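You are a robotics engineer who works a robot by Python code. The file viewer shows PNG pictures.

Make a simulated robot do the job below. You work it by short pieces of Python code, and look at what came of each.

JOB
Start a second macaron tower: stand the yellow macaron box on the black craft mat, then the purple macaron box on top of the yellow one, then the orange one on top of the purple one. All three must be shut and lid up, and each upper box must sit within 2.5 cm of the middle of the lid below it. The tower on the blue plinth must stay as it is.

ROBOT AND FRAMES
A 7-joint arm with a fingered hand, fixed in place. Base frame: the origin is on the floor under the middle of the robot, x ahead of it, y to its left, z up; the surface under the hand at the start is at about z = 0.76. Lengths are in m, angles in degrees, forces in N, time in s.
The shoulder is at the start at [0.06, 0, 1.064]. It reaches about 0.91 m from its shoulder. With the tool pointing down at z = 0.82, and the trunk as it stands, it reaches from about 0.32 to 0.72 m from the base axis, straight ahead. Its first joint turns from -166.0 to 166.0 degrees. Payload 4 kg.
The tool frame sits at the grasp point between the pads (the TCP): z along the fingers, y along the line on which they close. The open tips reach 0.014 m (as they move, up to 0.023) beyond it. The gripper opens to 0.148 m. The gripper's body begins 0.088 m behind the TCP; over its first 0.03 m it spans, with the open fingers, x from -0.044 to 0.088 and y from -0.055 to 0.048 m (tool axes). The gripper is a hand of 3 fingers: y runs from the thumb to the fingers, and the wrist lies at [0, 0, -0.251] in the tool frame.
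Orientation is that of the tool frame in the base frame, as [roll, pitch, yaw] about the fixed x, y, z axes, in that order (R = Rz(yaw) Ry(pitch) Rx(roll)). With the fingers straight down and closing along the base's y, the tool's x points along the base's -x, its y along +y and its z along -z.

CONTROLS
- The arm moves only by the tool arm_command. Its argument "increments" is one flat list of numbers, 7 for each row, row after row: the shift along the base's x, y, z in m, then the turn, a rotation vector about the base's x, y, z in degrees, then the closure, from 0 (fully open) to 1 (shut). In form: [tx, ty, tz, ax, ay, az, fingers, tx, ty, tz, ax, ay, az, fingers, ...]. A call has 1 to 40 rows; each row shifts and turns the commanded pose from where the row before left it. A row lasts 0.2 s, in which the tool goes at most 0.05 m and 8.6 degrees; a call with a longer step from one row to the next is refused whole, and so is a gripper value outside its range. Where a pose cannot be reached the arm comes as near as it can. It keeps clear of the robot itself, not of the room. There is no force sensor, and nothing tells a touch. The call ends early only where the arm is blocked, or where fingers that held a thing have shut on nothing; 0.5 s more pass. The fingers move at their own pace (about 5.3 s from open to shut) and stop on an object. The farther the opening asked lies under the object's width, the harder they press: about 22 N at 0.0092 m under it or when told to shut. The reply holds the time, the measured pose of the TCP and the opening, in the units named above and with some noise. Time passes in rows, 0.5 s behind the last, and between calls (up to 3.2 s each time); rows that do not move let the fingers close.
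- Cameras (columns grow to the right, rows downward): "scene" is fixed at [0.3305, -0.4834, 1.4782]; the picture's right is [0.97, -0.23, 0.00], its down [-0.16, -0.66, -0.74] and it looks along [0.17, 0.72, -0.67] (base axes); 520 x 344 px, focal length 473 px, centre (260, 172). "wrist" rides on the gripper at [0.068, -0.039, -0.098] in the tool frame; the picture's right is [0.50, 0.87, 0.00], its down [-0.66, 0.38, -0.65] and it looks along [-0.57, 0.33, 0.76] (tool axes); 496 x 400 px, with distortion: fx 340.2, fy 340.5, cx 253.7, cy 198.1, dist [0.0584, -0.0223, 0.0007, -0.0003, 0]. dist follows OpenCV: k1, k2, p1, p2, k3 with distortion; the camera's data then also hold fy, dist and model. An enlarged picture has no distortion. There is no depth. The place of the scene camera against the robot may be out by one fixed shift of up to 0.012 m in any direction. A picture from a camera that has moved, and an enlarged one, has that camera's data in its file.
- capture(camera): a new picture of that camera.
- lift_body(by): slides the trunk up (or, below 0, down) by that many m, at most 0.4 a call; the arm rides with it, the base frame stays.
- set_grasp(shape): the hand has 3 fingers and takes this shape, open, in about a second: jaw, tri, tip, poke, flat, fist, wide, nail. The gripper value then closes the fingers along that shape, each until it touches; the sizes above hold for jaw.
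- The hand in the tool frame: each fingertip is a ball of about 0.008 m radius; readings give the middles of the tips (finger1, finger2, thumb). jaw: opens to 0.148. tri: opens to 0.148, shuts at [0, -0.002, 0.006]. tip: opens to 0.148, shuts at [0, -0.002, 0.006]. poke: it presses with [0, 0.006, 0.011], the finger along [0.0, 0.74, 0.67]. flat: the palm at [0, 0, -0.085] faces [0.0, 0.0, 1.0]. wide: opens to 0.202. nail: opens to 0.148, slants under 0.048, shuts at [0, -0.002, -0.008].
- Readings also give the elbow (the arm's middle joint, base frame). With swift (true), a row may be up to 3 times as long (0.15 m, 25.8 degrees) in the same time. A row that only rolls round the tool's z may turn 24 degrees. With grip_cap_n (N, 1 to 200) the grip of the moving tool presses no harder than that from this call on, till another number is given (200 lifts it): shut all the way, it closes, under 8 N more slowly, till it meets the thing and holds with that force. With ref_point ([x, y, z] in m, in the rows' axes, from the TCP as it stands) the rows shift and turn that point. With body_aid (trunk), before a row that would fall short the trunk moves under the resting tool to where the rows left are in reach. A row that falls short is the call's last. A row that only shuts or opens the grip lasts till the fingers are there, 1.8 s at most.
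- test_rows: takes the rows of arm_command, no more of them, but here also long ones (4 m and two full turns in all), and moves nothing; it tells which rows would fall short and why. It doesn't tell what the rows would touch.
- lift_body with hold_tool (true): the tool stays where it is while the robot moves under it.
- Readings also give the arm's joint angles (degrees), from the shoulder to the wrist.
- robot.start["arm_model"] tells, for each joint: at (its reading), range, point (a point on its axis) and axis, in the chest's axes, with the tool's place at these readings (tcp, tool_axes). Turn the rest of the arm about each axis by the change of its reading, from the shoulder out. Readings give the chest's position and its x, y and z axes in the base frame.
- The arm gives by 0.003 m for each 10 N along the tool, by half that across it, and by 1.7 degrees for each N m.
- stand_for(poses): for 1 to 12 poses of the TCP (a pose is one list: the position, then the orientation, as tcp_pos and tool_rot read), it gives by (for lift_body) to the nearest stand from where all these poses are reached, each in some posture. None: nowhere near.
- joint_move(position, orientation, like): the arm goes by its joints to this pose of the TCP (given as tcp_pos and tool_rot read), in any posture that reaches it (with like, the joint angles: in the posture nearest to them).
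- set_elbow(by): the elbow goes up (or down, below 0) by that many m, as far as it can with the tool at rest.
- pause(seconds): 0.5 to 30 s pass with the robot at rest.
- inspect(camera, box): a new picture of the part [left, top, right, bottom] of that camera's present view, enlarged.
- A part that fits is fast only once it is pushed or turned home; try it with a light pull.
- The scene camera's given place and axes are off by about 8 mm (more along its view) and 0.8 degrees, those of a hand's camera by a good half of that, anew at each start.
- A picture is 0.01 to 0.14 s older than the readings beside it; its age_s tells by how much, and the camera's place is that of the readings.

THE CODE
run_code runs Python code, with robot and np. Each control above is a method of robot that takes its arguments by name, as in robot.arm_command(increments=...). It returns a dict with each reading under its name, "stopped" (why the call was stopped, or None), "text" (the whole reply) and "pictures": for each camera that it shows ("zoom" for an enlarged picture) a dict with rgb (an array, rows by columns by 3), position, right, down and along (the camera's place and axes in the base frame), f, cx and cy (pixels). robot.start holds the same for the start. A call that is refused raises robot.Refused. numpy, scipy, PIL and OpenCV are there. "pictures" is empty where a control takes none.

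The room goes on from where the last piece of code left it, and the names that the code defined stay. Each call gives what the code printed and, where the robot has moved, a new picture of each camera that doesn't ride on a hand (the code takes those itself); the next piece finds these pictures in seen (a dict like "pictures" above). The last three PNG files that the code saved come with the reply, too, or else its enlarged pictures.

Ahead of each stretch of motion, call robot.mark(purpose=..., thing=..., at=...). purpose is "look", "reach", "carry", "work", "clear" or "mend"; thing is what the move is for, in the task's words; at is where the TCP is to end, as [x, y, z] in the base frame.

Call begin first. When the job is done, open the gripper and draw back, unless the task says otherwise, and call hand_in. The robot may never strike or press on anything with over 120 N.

Request:
begin()

```text
The code runs in /workdir/runs/start0.
t: 0.0
tcp_pos: [0.4356, 0.3184, 1.0006]
tool_rot: [-180.0, 0.0, -179.9]
grip_width: 0.1479
shape: jaw
fingertips: [[0.071, 0.0418, 0.006], [-0.071, 0.0416, 0.0058], [-0.0008, -0.0816, 0.0062]]
joint angles: [-26.9, 27.3, 18.5, 87.6, -9.1, 66.6, -42.9]
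elbow: [0.2201, 0.0957, 1.3466]
trunk travel left (down, up): [-0.499, 0.091]
chest position: [0.0011, -0.0004, 1.0646]
chest axes: [[1.0, 0.0002, -0.0001], [-0.0002, 1.0, -0.0001], [0.0001, 0.0001, 1.0]]
at 0 s; pictures: scene
```

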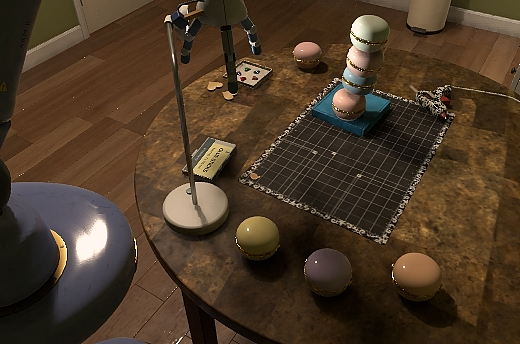

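```python
print(robot.start.keys())
print(robot.start['text'])
print(robot.start['arm_model'])
p=robot.start['pictures']
for k,v in p.items():
    print(k,{a:(b if a!='rgb' else b.shape) for a,b in v.items()})
from PIL import Image
r=robot.inspect(camera='scene',box=[215,195,465,325])
print({a:(b if a!='rgb' else b.shape) for a,b in r['pictures']['zoom'].items()})
Image.fromarray(r['pictures']['zoom']['rgb']).save('a.png')
r=robot.inspect(camera='scene',box=[130,0,520,258])
Image.fromarray(r['pictures']['zoom']['rgb']).save('b.png')
r=robot.capture(camera='wrist')
print({a:(b if a!='rgb' else b.shape) for a,b in r['pictures']['wrist'].items()})
Image.fromarray(r['pictures']['wrist']['rgb']).save('c.png')
```

```text
dict_keys(['stopped', 'text', 't', 'tcp_pos', 'tool_rot', 'grip_width', 'shape', 'fingertips', 'joint angles', 'elbow', 'trunk travel left (down, up)', 'chest position', 'chest axes', 'pictures', 'arm_model'])
t: 0.0
tcp_pos: [0.4356, 0.3184, 1.0006]
tool_rot: [-180.0, 0.0, -179.9]
grip_width: 0.1479
shape: jaw
fingertips: [[0.071, 0.0418, 0.006], [-0.071, 0.0416, 0.0058], [-0.0008, -0.0816, 0.0062]]
joint angles: [-26.9, 27.3, 18.5, 87.6, -9.1, 66.6, -42.9]
elbow: [0.2201, 0.0957, 1.3466]
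trunk travel left (down, up): [-0.499, 0.091]
chest position: [0.0011, -0.0004, 1.0646]
chest axes: [[1.0, 0.0002, -0.0001], [-0.0002, 1.0, -0.0001], [0.0001, 0.0001, 1.0]]
{'at': [-26.91, 27.32, 18.45, 87.57, -9.11, 66.59, -42.93], 'range': [[-164.0, 164.0], [-84.0, 118.0], [-147.0, 147.0], [2.0, 147.0], [-164.0, 164.0], [-115.0, 115.0], [-172.0, 172.0]], 'point': [[0.0599, -0.0001, -0.1617], [0.0599, -0.0002, 0.0002], [0.1013, 0.0208, 0.0899], [0.2199, 0.0939, 0.2834], [0.2985, 0.17, 0.2754], [0.436, 0.3178, 0.1881], [0.436, 0.3178, 0.1181]], 'axis': [[0.0001, 0.0001, -1.0], [-0.4526, 0.8917, 0.0001], [0.4092, 0.2076, 0.8885], [-0.6801, 0.7186, 0.1453], [0.6251, 0.672, -0.3971], [-0.7322, 0.6811, 0.0], [0.0001, 0.0001, -1.0]], 'slides': [False, False, False, False, False, False, False], 'tcp': [0.436, 0.3178, -0.0626], 'tool_axes': [[-1.0, 0.0001, -0.0001], [0.0001, 1.0, 0.0001], [0.0001, 0.0001, -1.0]]}
scene {'position': array([ 0.3305, -0.4834,  1.4782]), 'right': array([ 0.9724, -0.2334,  0.    ]), 'down': array([-0.1574, -0.6559, -0.7382]), 'along': array([ 0.1723,  0.7179, -0.6745]), 'f': 472.6, 'cx': 260.0, 'cy': 172.0, 'age_s': 0.102, 'rgb': (344, 520, 3)}
wrist {'position': array([0.3678, 0.2784, 1.0964]), 'right': array([-5.002e-01,  8.660e-01,  6.000e-04]), 'down': array([0.6545, 0.3776, 0.6549]), 'along': array([ 0.5669,  0.328 , -0.7557]), 'f': 340.2, 'cx': 253.7, 'cy': 198.1, 'fy': 340.5, 'dist': array([ 0.0584, -0.0223,  0.0007, -0.0003,  0.    ]), 'model': 'radial', 'age_s': 0.106, 'rgb': (400, 496, 3)}
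{'position': array([ 0.3305, -0.4834,  1.4782]), 'right': array([ 0.9724, -0.2334,  0.    ]), 'down': array([-0.1574, -0.6559, -0.7382]), 'along': array([ 0.1723,  0.7179, -0.6745]), 'f': 982.9, 'cx': 93.6, 'cy': -11.0, 'age_s': 0.102, 'rgb': (344, 520, 3)}
{'position': array([0.3678, 0.2784, 1.0964]), 'right': array([-5.002e-01,  8.660e-01,  6.000e-04]), 'down': array([0.6545, 0.3776, 0.6549]), 'along': array([ 0.5669,  0.328 , -0.7557]), 'f': 340.2, 'cx': 253.7, 'cy': 198.1, 'fy': 340.5, 'dist': array([ 0.0584, -0.0223,  0.0007, -0.0003,  0.    ]), 'model': 'radial', 'age_s': 0.106, 'rgb': (400, 496, 3)}
at 0 s; pictures: a.png, b.png, c.png
```

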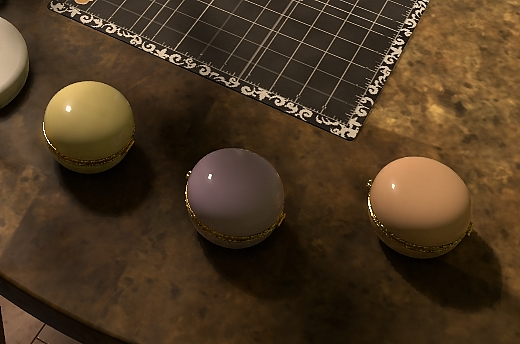

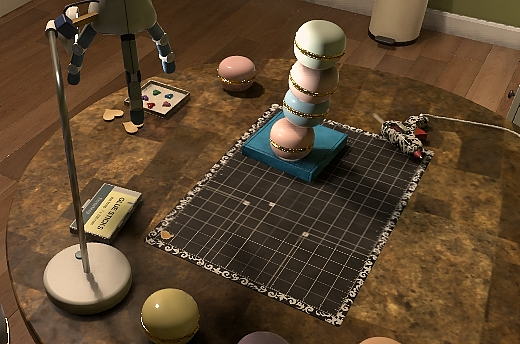

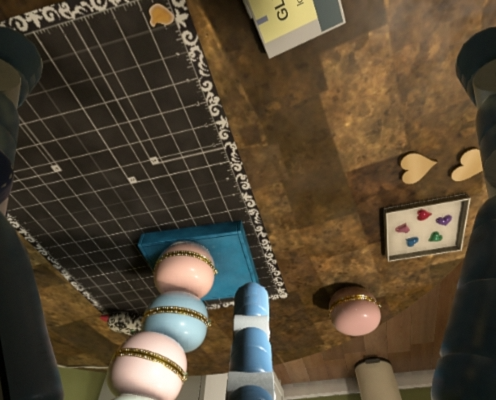

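```python
import cv2
def zoom(cam,box,name=None):
    r=robot.inspect(camera=cam,box=box)
    z=r['pictures']['zoom']
    if name: Image.fromarray(z['rgb']).save(name)
    return z
def brighten(a,g=0.65):
    return (255*(a/255.)**g).astype(np.uint8)
zy=zoom('scene',[215,209,302,267]); zp=zoom('scene',[285,243,372,301]); zo=zoom('scene',[373,248,460,306])
zl=zoom('scene',[140,0,290,100]); zt=zoom('scene',[280,5,480,137]); zk=zoom('scene',[265,28,352,86])
Image.fromarray(brighten(np.vstack([np.hstack([zy['rgb'],zp['rgb']]),np.hstack([zo['rgb'],zk['rgb']])]))).save('a.png')
Image.fromarray(brighten(zl['rgb'])).resize((1040,688),Image.LANCZOS).save('b.png')
Image.fromarray(brighten(zt['rgb'])).resize((1040,688),Image.LANCZOS).save('c.png')
```

```text
at 0 s; pictures: a.png, b.png, c.png
```

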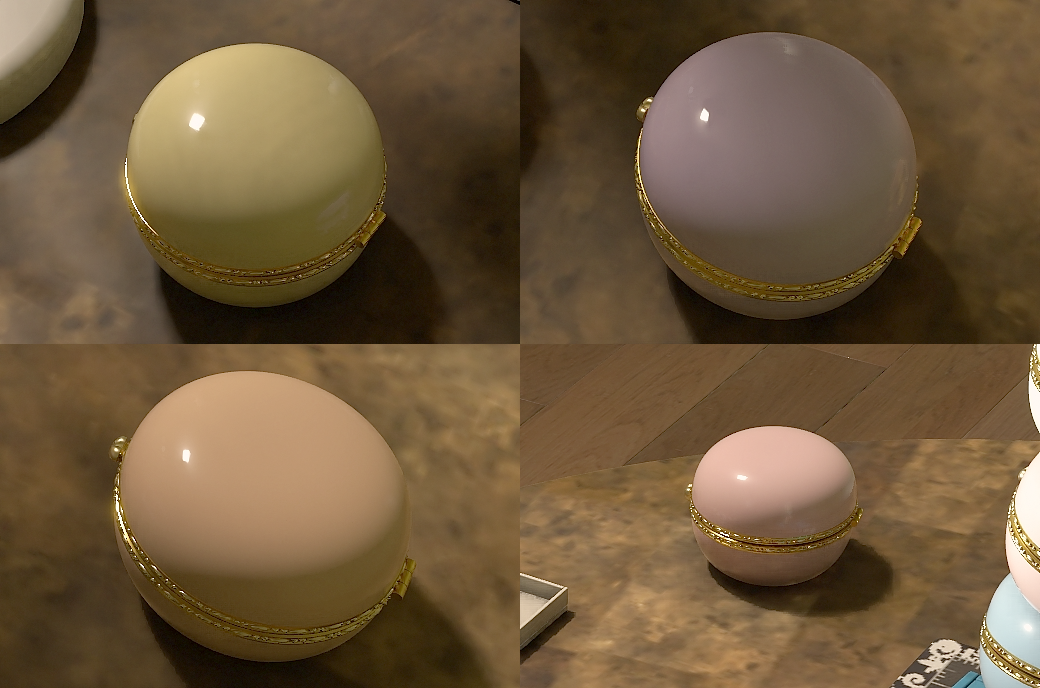

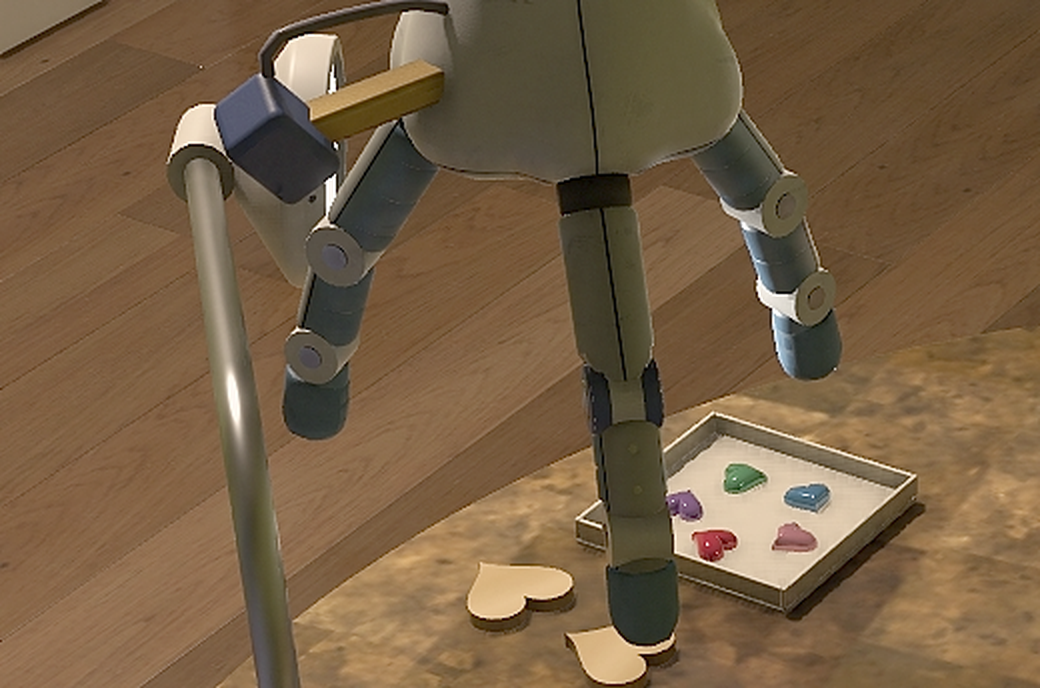

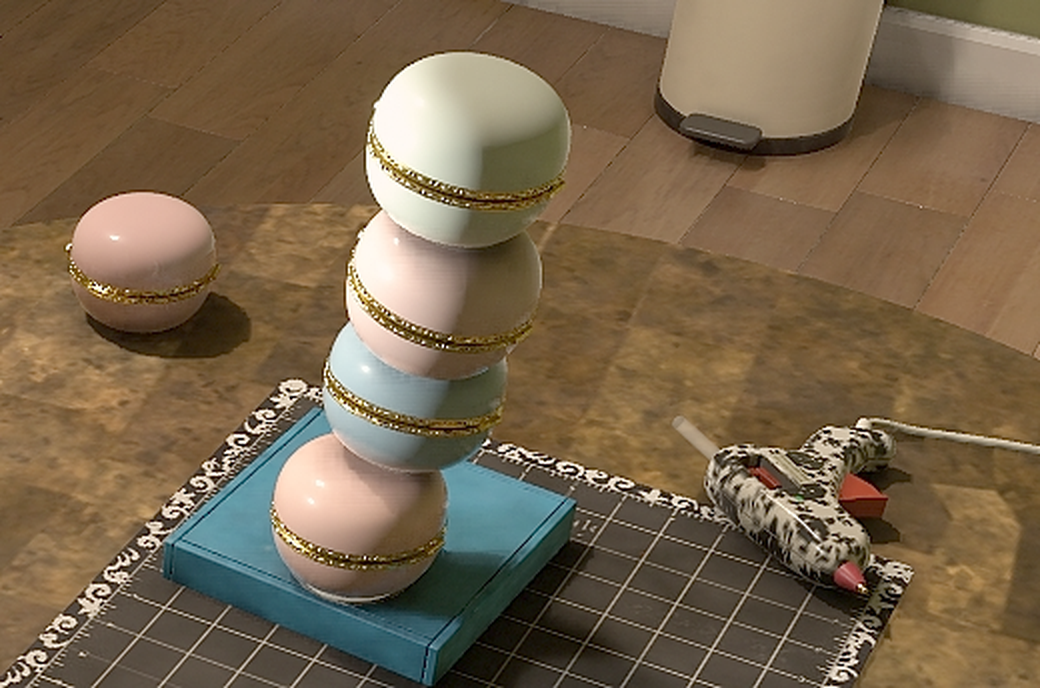

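```python
S=robot.start['pictures']['scene']
def ray(c,u,v):
    if 'dist' in c and c.get('dist') is not None:
        K=np.array([[c['f'],0,c['cx']],[0,c.get('fy',c['f']),c['cy']],[0,0,1]])
        x,y=cv2.undistortPoints(np.array([[[u,v]]],float),K,np.array(c['dist'],float))[0,0]
    else:
        x,y=(u-c['cx'])/c['f'],(v-c['cy'])/c['f']
    d=np.array(c['along'])+x*np.array(c['right'])+y*np.array(c['down'])
    return np.array(c['position']),d/np.linalg.norm(d)
def onz(c,u,v,z):
    o,d=ray(c,u,v); return o+d*(z-o[2])/d[2]
def proj(c,P):
    P=np.atleast_2d(P)-np.array(c['position'])
    x=P@c['right']/(P@c['along']); y=P@c['down']/(P@c['along'])
    if c.get('dist') is not None:
        k1,k2,p1,p2,k3=c['dist']; r2=x*x+y*y; f=1+k1*r2+k2*r2**2+k3*r2**3
        x,y=x*f+2*p1*x*y+p2*(r2+2*x*x), y*f+p1*(r2+2*y*y)+2*p2*x*y
    return np.stack([c['cx']+c['f']*x,c['cy']+c.get('fy',c['f'])*y],-1)
def tri(*rs):
    A=np.zeros((3,3));b=np.zeros(3)
    for o,d in rs:
        M=np.eye(3)-np.outer(d,d);A+=M;b+=M@o
    P=np.linalg.solve(A,b)
    return P,[np.linalg.norm(np.cross(P-o,d)) for o,d in rs]
np.set_printoptions(precision=4,suppress=True)
W0=robot.capture(camera='wrist')['pictures']['wrist']
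for n,(u,v,z) in dict(yel=(258,238,.79),pur=(328,272,.79),ora=(416,277,.79),lamp=(196,204,.78),matA=(239,180,.76),matB=(384,243,.76),matC=(455,114,.76),matD=(335,78,.76),tower=(349,105,.81),pink=(307,57,.79),glue=(210,158,.78)).items():
    print(n,onz(S,u,v,z))
# triangulation
print('heart',tri(ray(S,254,176),ray(W0,161,14)))
print('pink',tri(ray(S,307.5,55.5),ray(W0,355,310)))
print('matD',tri(ray(S,335,77.5),ray(W0,287,298)))
print('sq1',tri(ray(S,314.5,152.5),ray(W0,154,160)))
print('sq2',tri(ray(S,334,153.5),ray(W0,132,180)))
print('sq3',tri(ray(S,359,176),ray(W0,56,168)))
b=onz(S,196,204,.78)
for z in np.arange(0.9,1.35,0.05): print(z,proj(S,[b[0],b[1],z]))
print(proj(S,[0.3678,0.2784,1.0964]))
from scipy.spatial.transform import Rotation as Rot
R0=Rot.from_euler('xyz',robot.start['tool_rot'],degrees=True).as_matrix()
for t in robot.start['fingertips']:
    P=np.array(robot.start['tcp_pos'])+R0@t; print(P,proj(zl,P)*2)
print(proj(zl,[0.3678,0.2784,1.0964])*2)
Image.fromarray(brighten(S['rgb'])).resize((1560,1032),Image.LANCZOS).save('a.png')
Image.fromarray(brighten(W0['rgb'])).resize((1488,1200),Image.LANCZOS).save('b.png')
z=zoom('scene',[150,0,215,43]);Image.fromarray(brighten(z['rgb'])).resize((1040,688),Image.LANCZOS).save('c.png')
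```

```text
yel [0.4599 0.0718 0.79  ]
pur [ 0.5616 -0.0314  0.79  ]
ora [ 0.7067 -0.077   0.79  ]
lamp [0.3594 0.1961 0.78  ]
matA [0.4627 0.2663 0.76  ]
matB [0.6997 0.027  0.76  ]
matC [1.0597 0.3802 0.76  ]
matD [0.8177 0.6209 0.76  ]
tower [0.7734 0.4159 0.81  ]
pink [0.7579 0.7046 0.79  ]
glue [0.4098 0.3318 0.78  ]
heart (array([0.482 , 0.2487, 0.7773]), [np.float64(0.011624475198013764), np.float64(0.01162447519801378)])
pink (array([0.762 , 0.719 , 0.7725]), [np.float64(0.012767142853610105), np.float64(0.012767142853609897)])
matD (array([0.8067, 0.6027, 0.7606]), [np.float64(0.011867062017472388), np.float64(0.011867062017472186)])
sq1 (array([0.6369, 0.295 , 0.7692]), [np.float64(0.013402611493323132), np.float64(0.013402611493323124)])
sq2 (array([0.6805, 0.282 , 0.7675]), [np.float64(0.013366968416526388), np.float64(0.013366968416526286)])
sq3 (array([0.7081, 0.1987, 0.7666]), [np.float64(0.013027539714517974), np.float64(0.013027539714517925)])
0.9 [[190.1247 159.4668]]
0.9500000000000001 [[187.3493 138.4246]]
1.0 [[184.3442 115.6416]]
1.0500000000000003 [[181.0799  90.8925]]
1.1 [[177.5211  63.9114]]
1.1500000000000004 [[173.6262  34.3821]]
1.2000000000000002 [[169.3453   1.9256]]
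1.2500000000000004 [[164.6178 -33.9159]]
1.3000000000000003 [[159.3702 -73.7012]]
[[177.5075  41.6224]]
[0.3645 0.3601 0.9946] [[261.6721 484.3295]]
[0.5065 0.3601 0.9948] [[742.7067 425.8904]]
[0.4365 0.2368 0.9944] [[584.4115 685.5846]]
[[262.1021 286.4815]]
at 0 s; pictures: a.png, b.png, c.png
```

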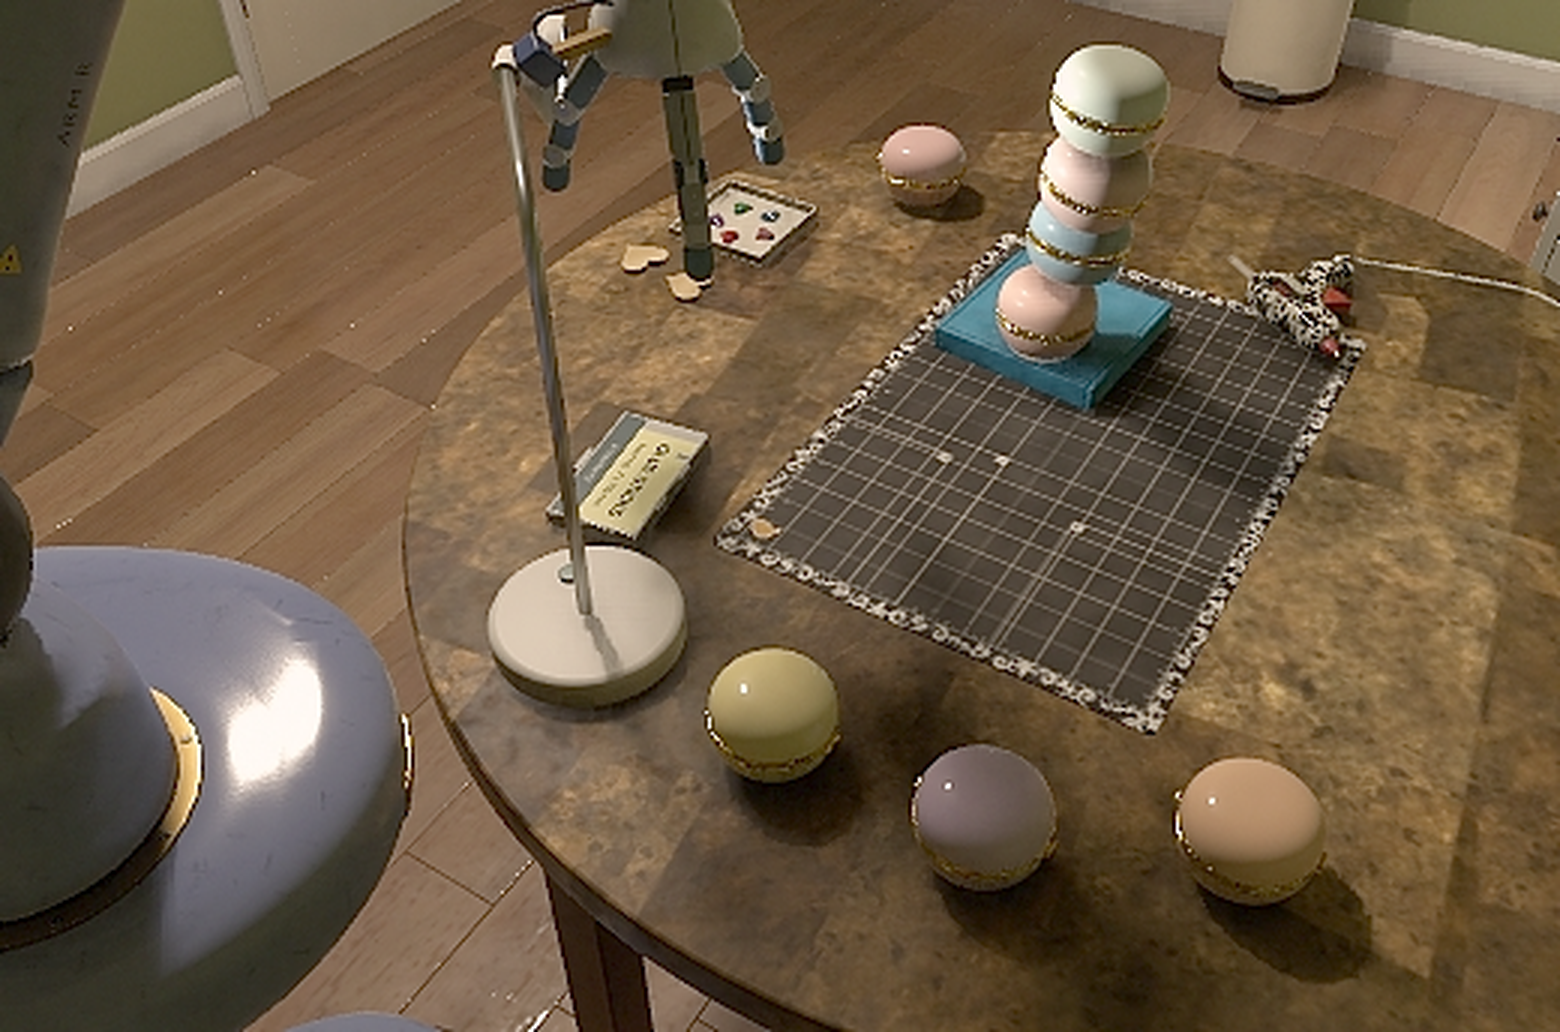

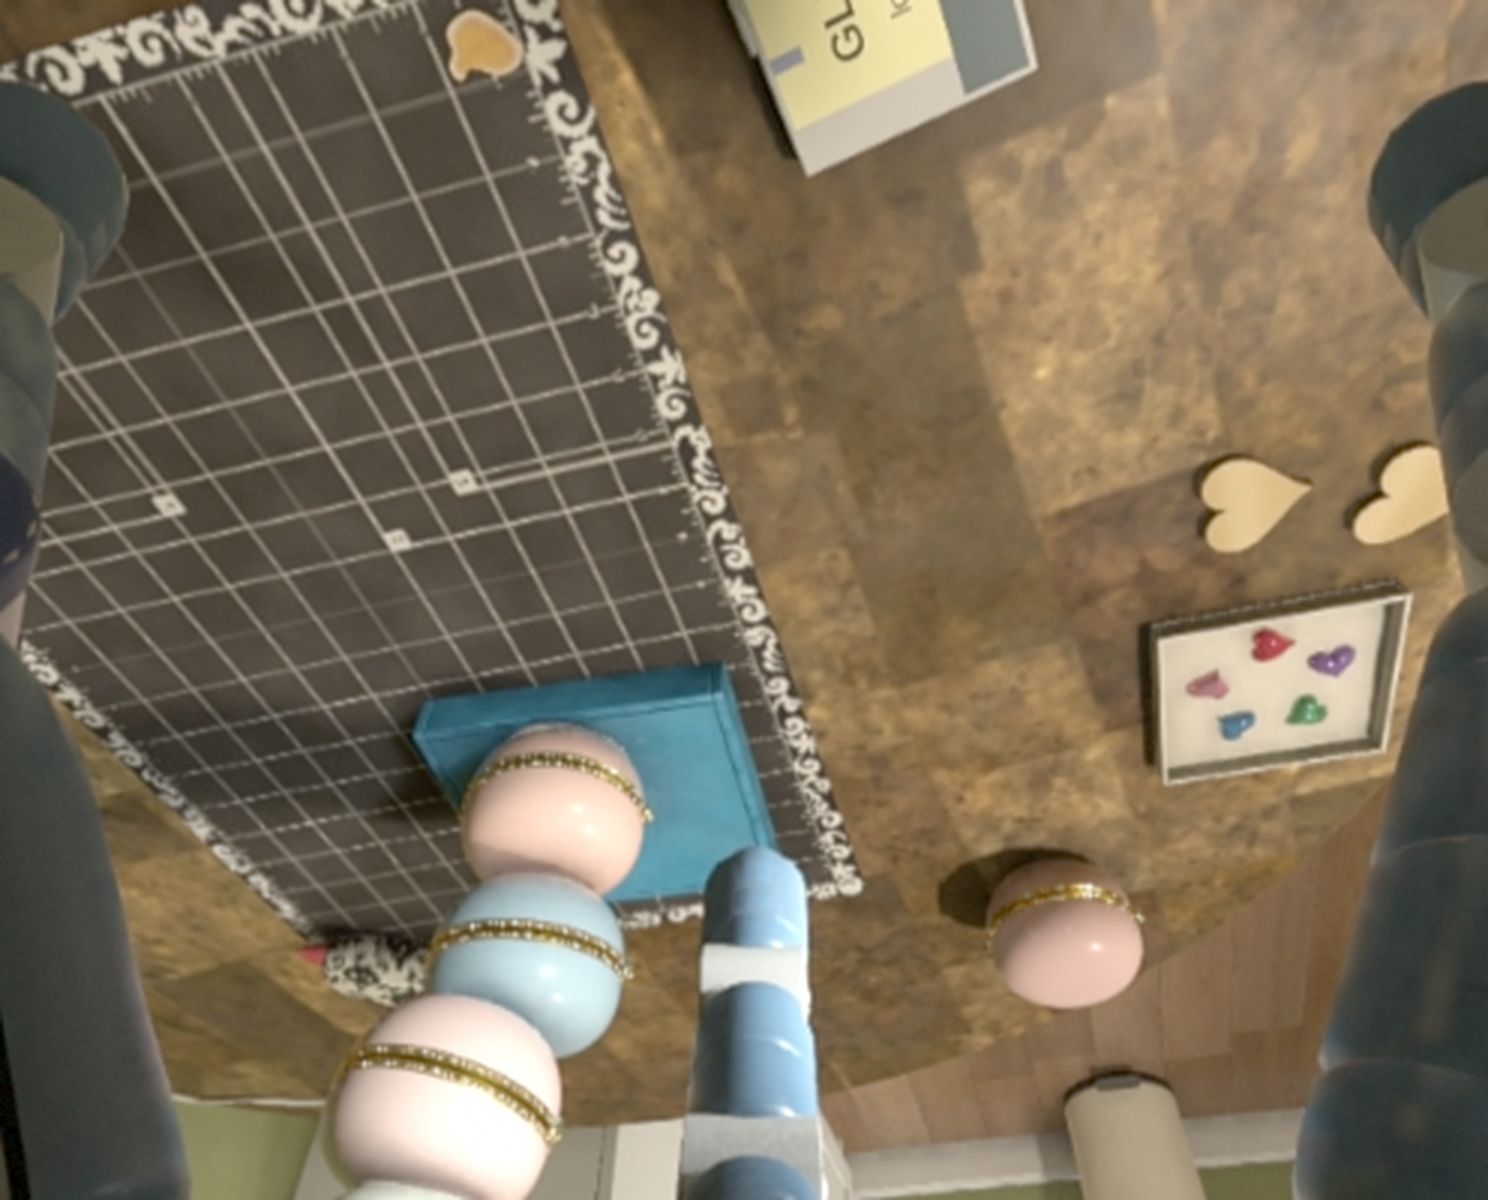

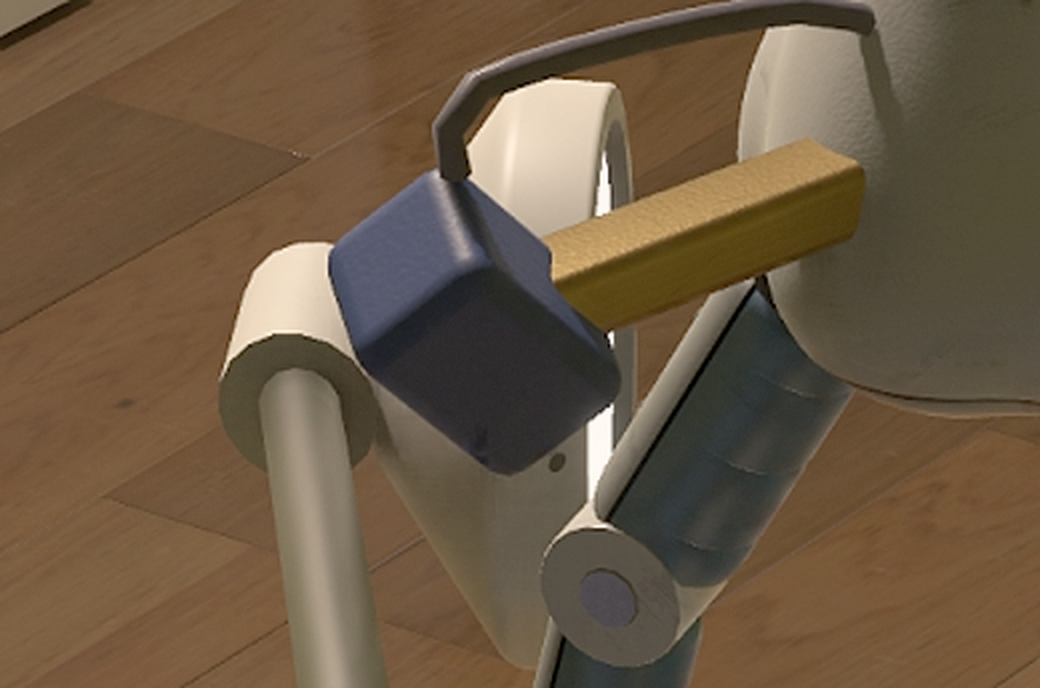

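```python
def mosaic(cam,scale=3,box=None):
    c=robot.capture(camera=cam); rd={k:c[k] for k in c if k not in('pictures','text')}; c=c['pictures'][cam]
    H,Wd=c['rgb'].shape[:2]
    if box is None: box=[0,0,Wd,H]
    l,t,r_,b=box
    ow,oh=int((r_-l)*scale),int((b-t)*scale)
    out=np.zeros((oh,ow,3),np.float32); wt=np.zeros((oh,ow),np.float32)
    F=c['f']*scale; CX=(c['cx']-l)*scale; CY=(c['cy']-t)*scale
    tw,th=Wd/scale,H/scale
    nx=int(np.ceil((r_-l-tw)/(tw*0.9)))+1 if r_-l>tw else 1; ny=int(np.ceil((b-t-th)/(th*0.9)))+1 if b-t>th else 1
    P=[];A=[]
    for x0 in np.linspace(l,max(l,r_-tw),nx):
        for y0 in np.linspace(t,max(t,b-th),ny):
            z=zoom(cam,[int(round(x0)),int(round(y0)),min(Wd,int(round(x0+tw))),min(H,int(round(y0+th)))])
            s=F/z['f']
            M=np.array([[s,0,CX-0.5-s*(z['cx']-0.5)],[0,s,CY-0.5-s*(z['cy']-0.5)]])
            im=z['rgb'].astype(np.float32)
            out+=cv2.warpAffine(im,M,(ow,oh)); wt+=cv2.warpAffine(np.ones(im.shape[:2],np.float32),M,(ow,oh))
            P.append(z['position']);A.append([z['right'],z['down'],z['along']])
    out=(out/np.maximum(wt,1e-3)[...,None]).clip(0,255).astype(np.uint8)
    A=np.mean(A,0); U,_,V=np.linalg.svd(A); A=U@V
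    return dict(rgb=out,position=np.mean(P,0),right=A[0],down=A[1],along=A[2],f=F,cx=CX-0.5,cy=CY-0.5,rd=rd)
import time
t0=time.time()
SM=mosaic('scene',4); print(time.time()-t0)
WM0=mosaic('wrist',3); print(time.time()-t0)
print(WM0['rd'])
Image.fromarray(brighten(SM['rgb'])).save('a.png');Image.fromarray(brighten(WM0['rgb'])).save('b.png')
```

```text
12.165108919143677
21.56230092048645
{'stopped': None, 'taken': ''}
at 0 s; pictures: b.png
```

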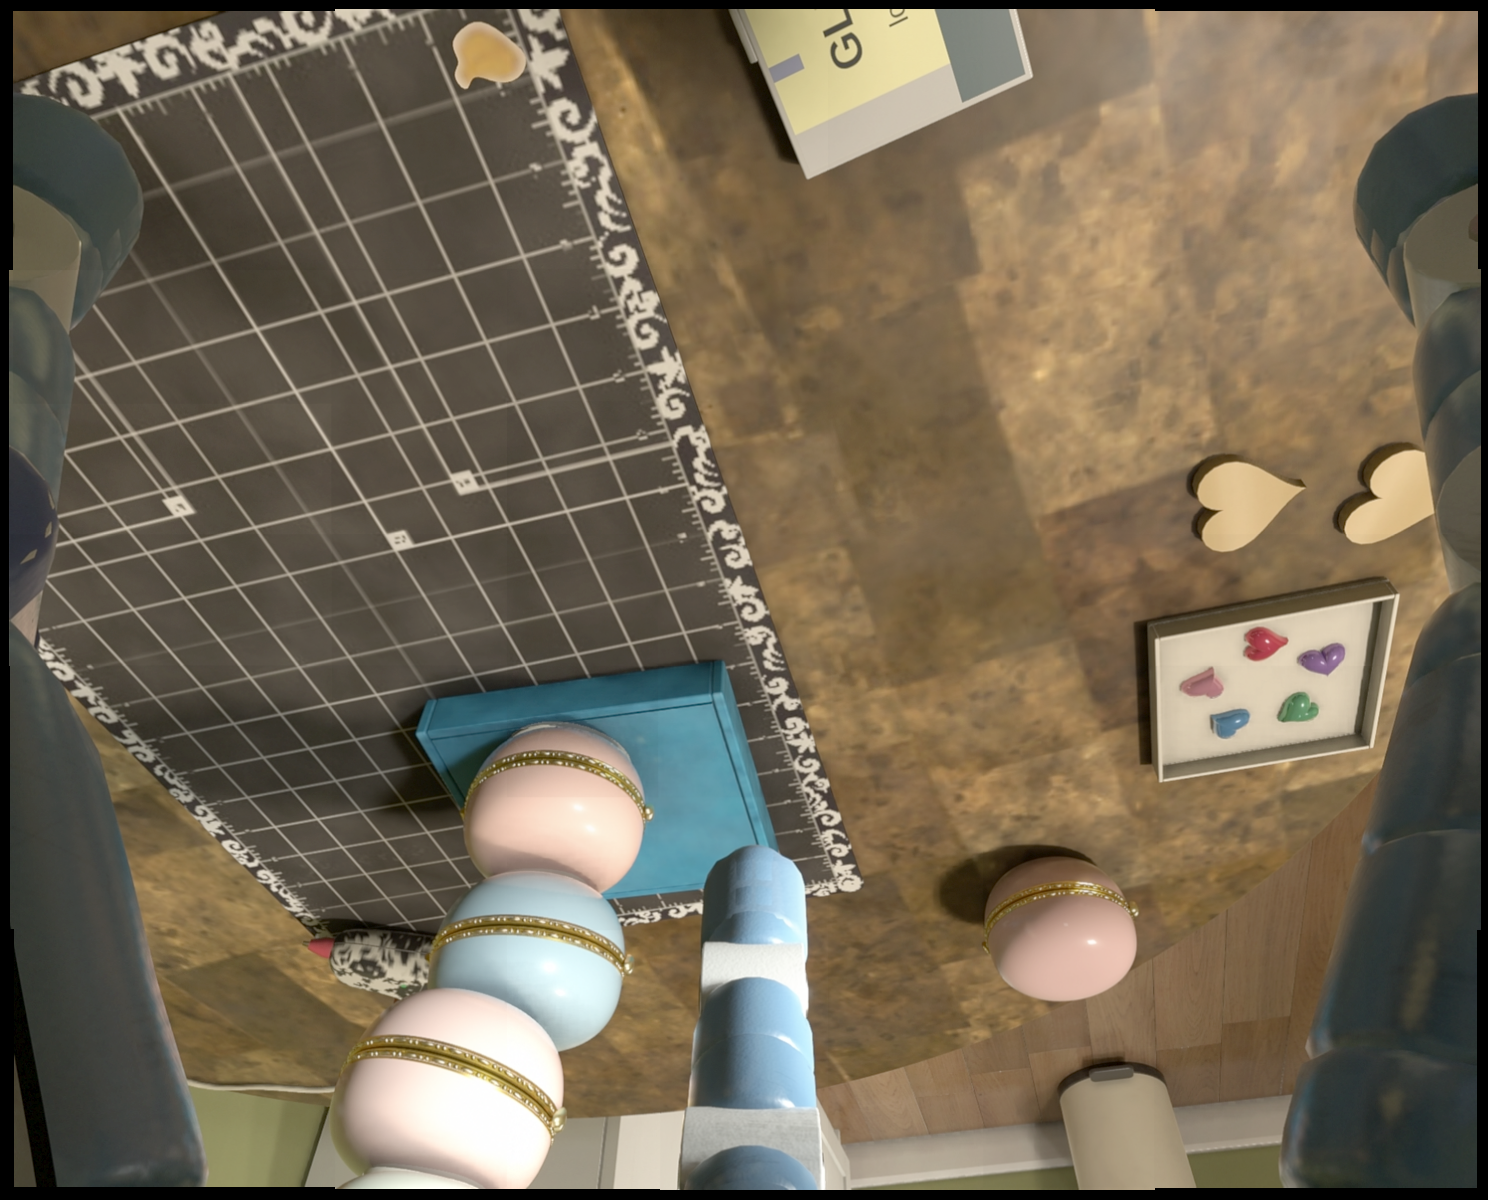

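View /workdir/runs/start0/a.png

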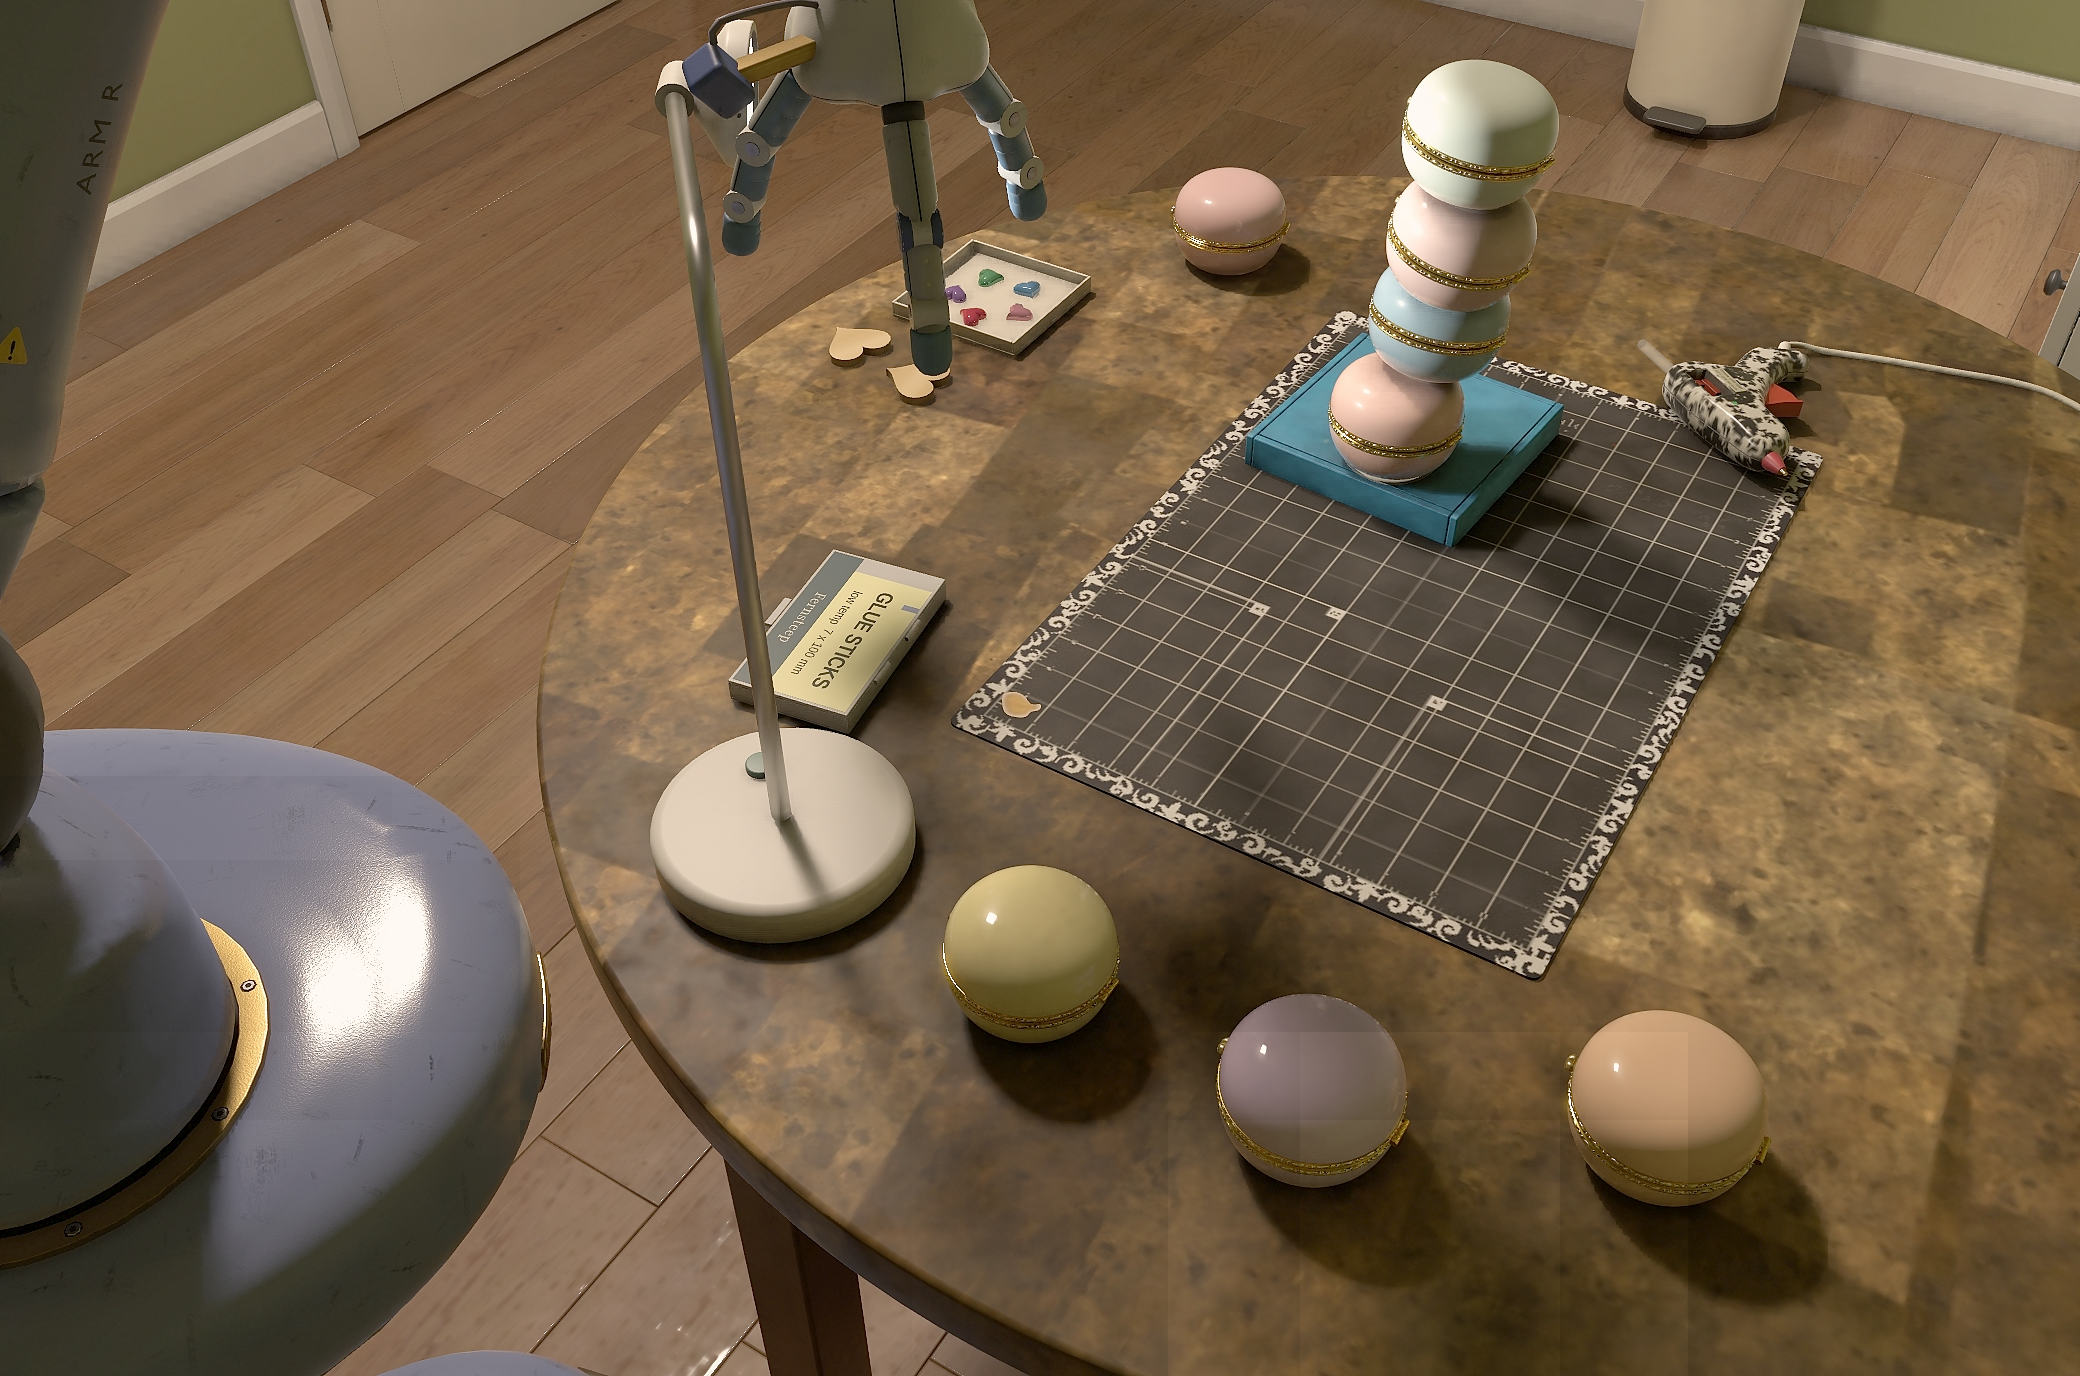

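```python
from scipy.optimize import least_squares
def adj(c,p,Rt=None):
    # p: shift(3), rotvec(3); in base axes, or in tool axes if Rt
    d=dict(c); t=np.array(p[:3]); r=np.array(p[3:6])
    if Rt is not None: t=Rt@t; r=Rt@r
    R=Rot.from_rotvec(r).as_matrix()
    d['position']=np.array(c['position'])+t
    for k in('right','down','along'): d[k]=R@np.array(c[k])
    return d
Acam=np.array([W0['right'],W0['down'],W0['along']]).T
R0=Rot.from_euler('xyz',[180,0,180],degrees=True).as_matrix()
Ct=R0.T@np.array([WM0['right'],WM0['down'],WM0['along']]).T
print(Ct.T)
def toolR(c):
    M=np.array([c['right'],c['down'],c['along']]).T@Ct.T
    U,_,V=np.linalg.svd(M);return U@V
cor=[((1259,608),(465,482),'m'),((1335,613),(399,540),'m'),((1437,703),(178,506),'m'),((1041,708),(466,88),'m'),((1340,308),(862,890),'m'),
((1090,276),(1159,781),''),((974,240),(1374,746),''),((1016,342),(1150,623),''),((893,302),(1398,593),''),((835,550),(1031,77),''),((945,580),(808,178),''),((887,369),(1305,488),''),((1786,474),(305,943),''),((1675,120),(1112,1074),'')]
tips0=[np.array(robot.start['tcp_pos'])+R0@t for t in robot.start['fingertips']]
tpx=np.array([(741,238),(1028,203),(932,357)])
def res(x):
    s=adj(SM,x[:6]); w=adj(WM0,x[6:12],R0); r=[]
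    for a,b,k in cor:
        P,_=tri(ray(s,*a),ray(w,*b))
        r+=list((proj(s,P)[0]-a)/1.5)+list((proj(w,P)[0]-b)/1.5)
        if k=='m': r.append((P[2]-x[12])/0.001)
    r+=list(((proj(s,tips0)-tpx)/3).ravel())
    r+=list(x[:3]/0.01)+list(x[3:6]/0.012)+list(x[6:9]/0.004)+list(x[9:12]/0.007)+[(x[12]-0.762)/0.005]
    return np.array(r)
f=least_squares(res,np.r_[np.zeros(12),.762],x_scale=0.01); X=f.x
print(X,f.cost); print(f.fun)
s=adj(SM,X[:6]); w=adj(WM0,X[6:12],R0)
for a,b,k in cor: print(tri(ray(s,*a),ray(w,*b))[0])
for n,(u,v,z) in dict(yel=(1031,955,.793),pur=(1312,1090,.793),ora=(1667,1108,.793),lamp=(782,820,.78),matA=(950,722,.76),matB=(1540,982,.76),matC=(1823,455,.76)).items():
    print(n,onz(s,u,v,z))
```

```text
[[ 0.5002  0.8659 -0.0006]
 [-0.6546  0.3776 -0.6549]
 [-0.5669  0.328   0.7557]]
[-0.0047  0.0067 -0.012  -0.0119  0.0096  0.0112 -0.0028  0.0026 -0.0065
  0.0128  0.0184 -0.      0.7615] 34.15510033909889
[-0.0389  0.0386 -0.0133  0.0768  0.2904  0.175  -0.196   0.0503 -0.3518
  0.5412 -0.0169  0.0185 -0.0047  0.0326  0.3674  0.3914 -0.1897  0.2292
 -0.7735 -2.0106  0.1318 -0.3562 -0.0631 -0.4627  0.7919  0.2377 -0.487
 -0.0737 -0.7561  0.2774 -0.4876 -0.0437 -0.8175 -2.3448  2.4511 -1.0542
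  5.0388  0.1667 -0.1236  0.1345 -0.3134 -0.2029  0.037  -0.2624  0.38
  0.1649 -0.0676  0.1431 -0.3155  0.3989 -0.2102  0.3954 -0.6791 -0.1164
  0.2588 -0.006   0.3007  0.0736 -0.6965 -0.2311 -0.5036  0.4728 -0.1548
 -0.707   0.1676  0.2941 -0.5006 -0.4722  0.6658 -1.1986 -0.9923  0.7961
  0.9313 -0.6907  0.6398 -1.6288  1.8262  2.6296 -0.0047 -0.0981]
[0.6244 0.2912 0.7618]
[0.6652 0.2771 0.7621]
[0.6937 0.1944 0.7619]
[0.4862 0.2421 0.7595]
[0.7755 0.5811 0.7623]
[0.6154 0.6522 0.7686]
[0.5492 0.7371 0.7584]
[0.5428 0.5753 0.77  ]
[0.4761 0.6594 0.7628]
[0.3959 0.3881 0.7704]
[0.4535 0.3458 0.7712]
[0.4595 0.5858 0.758 ]
[0.9636 0.3187 0.7776]
[ 1.9991  2.1525 -0.0023]
yel [0.4379 0.0517 0.793 ]
pur [ 0.5379 -0.0462  0.793 ]
ora [ 0.6799 -0.0885  0.793 ]
lamp [0.3389 0.1725 0.78  ]
matA [0.4359 0.242  0.76  ]
matB [0.6714 0.0079 0.76  ]
matC [1.0125 0.3519 0.76  ]
at 0 s; pictures: none, as the robot has not moved
```

```python
cor=[c for c in cor if c[0]!=(893,302)]
f=least_squares(res,np.r_[np.zeros(12),.762],x_scale=0.01); X=f.x
print(X,f.cost)
s=adj(SM,X[:6]); w=adj(WM0,X[6:12],R0)
print(proj(w,tips0),proj(WM0,tips0))
def ortho(c,z,x0=0.25,x1=1.05,y0=-0.2,y1=0.75,d=0.0007):
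    xs=np.arange(x0,x1,d); ys=np.arange(y1,y0,-d)
    XX,YY=np.meshgrid(xs,ys); P=np.stack([XX.ravel(),YY.ravel(),np.full(XX.size,z)],-1)
    uv=proj(c,P); uv[(P-c['position'])@c['along']<0.01]=-100
    uv=uv.reshape(*XX.shape,2).astype(np.float32)
    return cv2.remap(c['rgb'],uv[...,0],uv[...,1],cv2.INTER_LINEAR),uv
oa,_=ortho(s,X[12]); ob,_=ortho(w,X[12])
Image.fromarray(brighten(oa)).save('a.png');Image.fromarray(brighten(ob)).save('b.png')
for a,b,k in cor: print(tri(ray(s,*a),ray(w,*b))[0])
```

```text
[-0.0044  0.0067 -0.0117 -0.0122  0.0099  0.0114 -0.0027  0.0026 -0.0065
  0.0131  0.0186  0.0002  0.7615] 34.04914925742289
[[1455.3568  182.2626]
 [ 763.6183  884.1075]
 [  76.3215  185.7359]] [[1485.1447  214.5853]
 [ 767.1728  902.5395]
 [  58.4563  218.6653]]
[0.6243 0.2911 0.7618]
[0.665  0.277  0.7621]
[0.6936 0.1943 0.7619]
[0.4862 0.242  0.7595]
[0.7752 0.5807 0.7624]
[0.6151 0.6516 0.7688]
[0.5489 0.7362 0.7588]
[0.5426 0.575  0.7701]
[0.3959 0.388  0.7704]
[0.4535 0.3457 0.7711]
[0.4594 0.5856 0.758 ]
[0.9633 0.3185 0.7776]
[1.9939 2.1455 0.0006]
at 0 s; pictures: a.png, b.png
```

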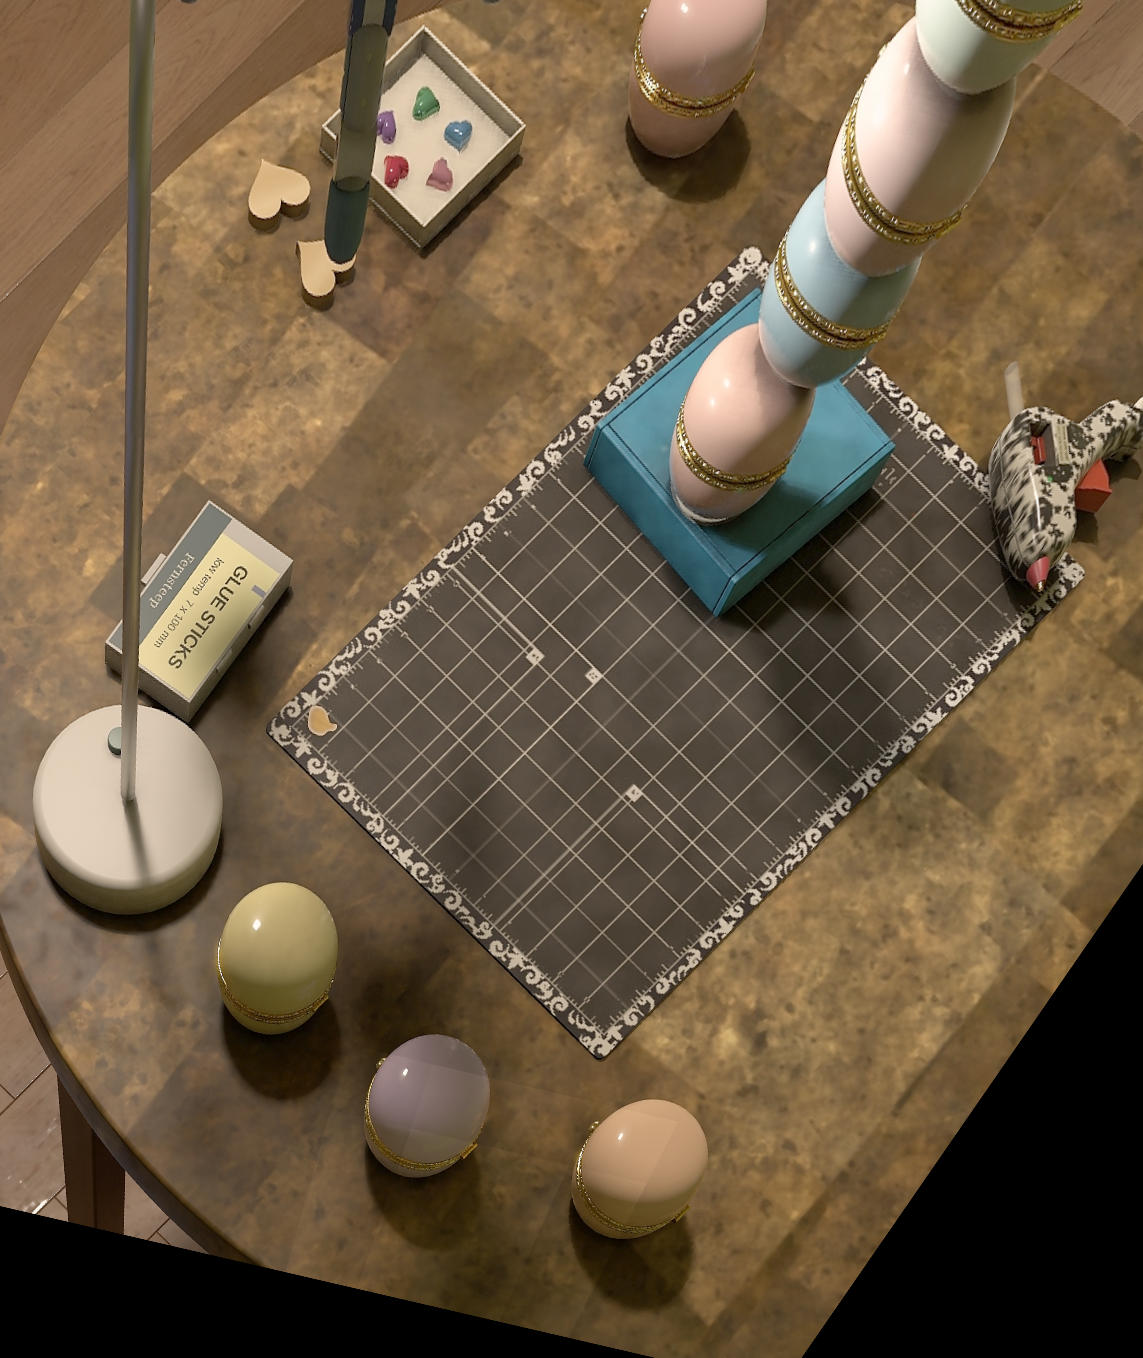

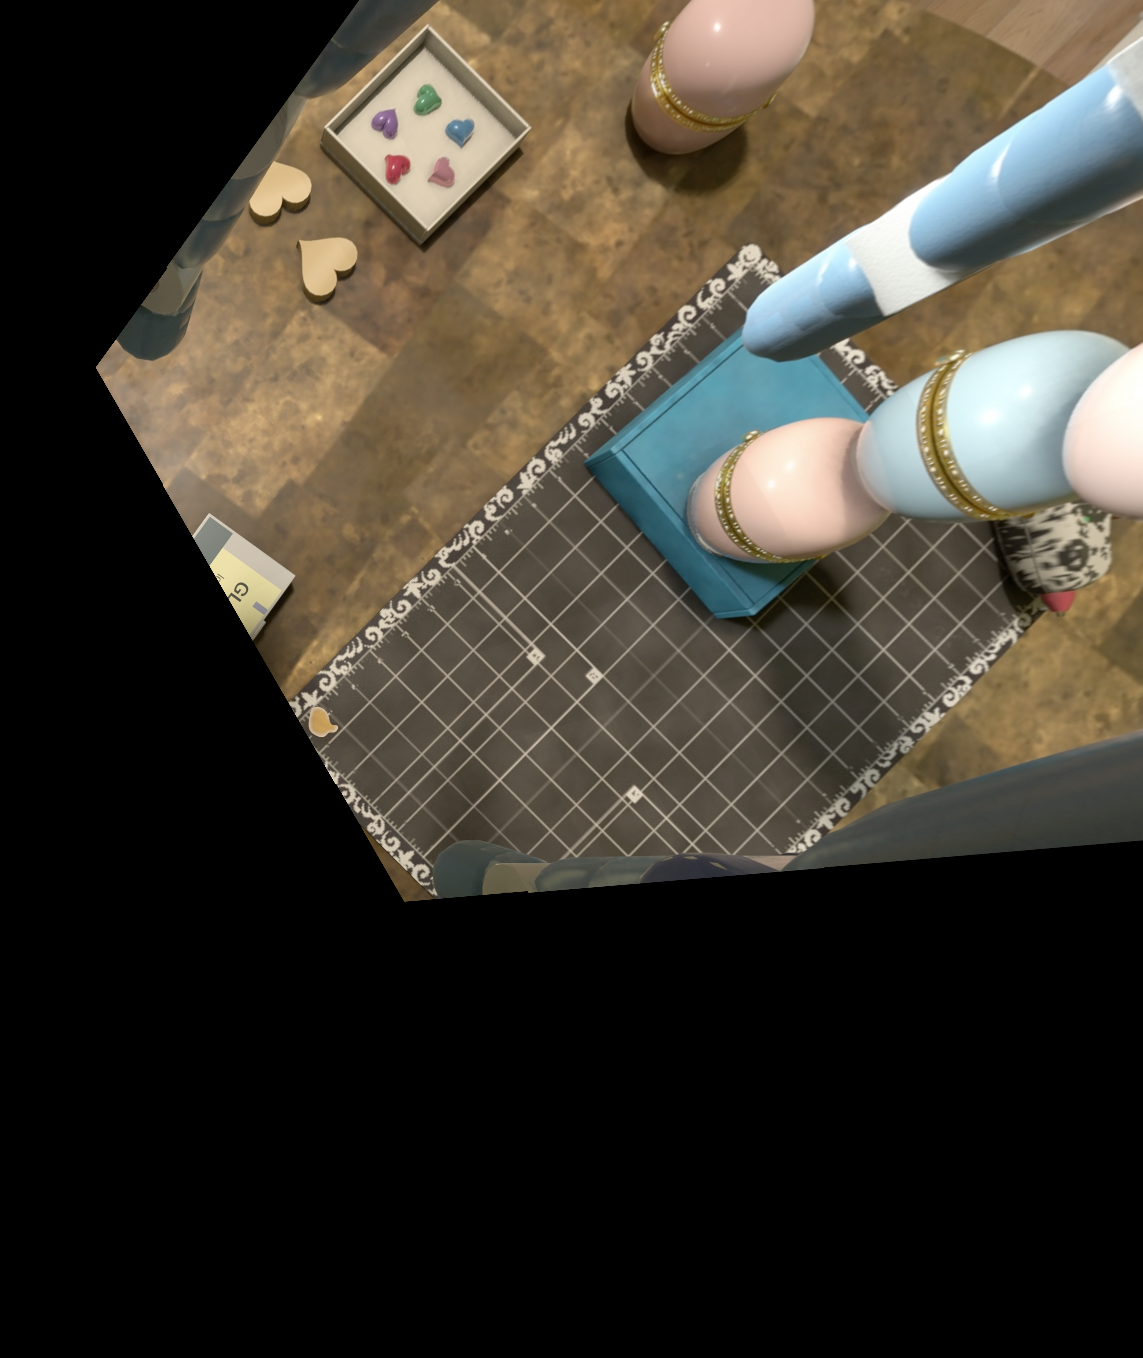

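```python
def hp(a):
    g=cv2.cvtColor(a,cv2.COLOR_RGB2GRAY).astype(np.float32); g=np.log(g+10)
    return cv2.GaussianBlur(g,(0,0),1.2)-cv2.GaussianBlur(g,(0,0),8)
from matplotlib.path import Path
```

```text
Traceback (most recent call last):
  File "code7", line 4, in <module>
    from matplotlib.path import Path
ModuleNotFoundError: No module named 'matplotlib'
at 0 s; pictures: none, as the robot has not moved
```

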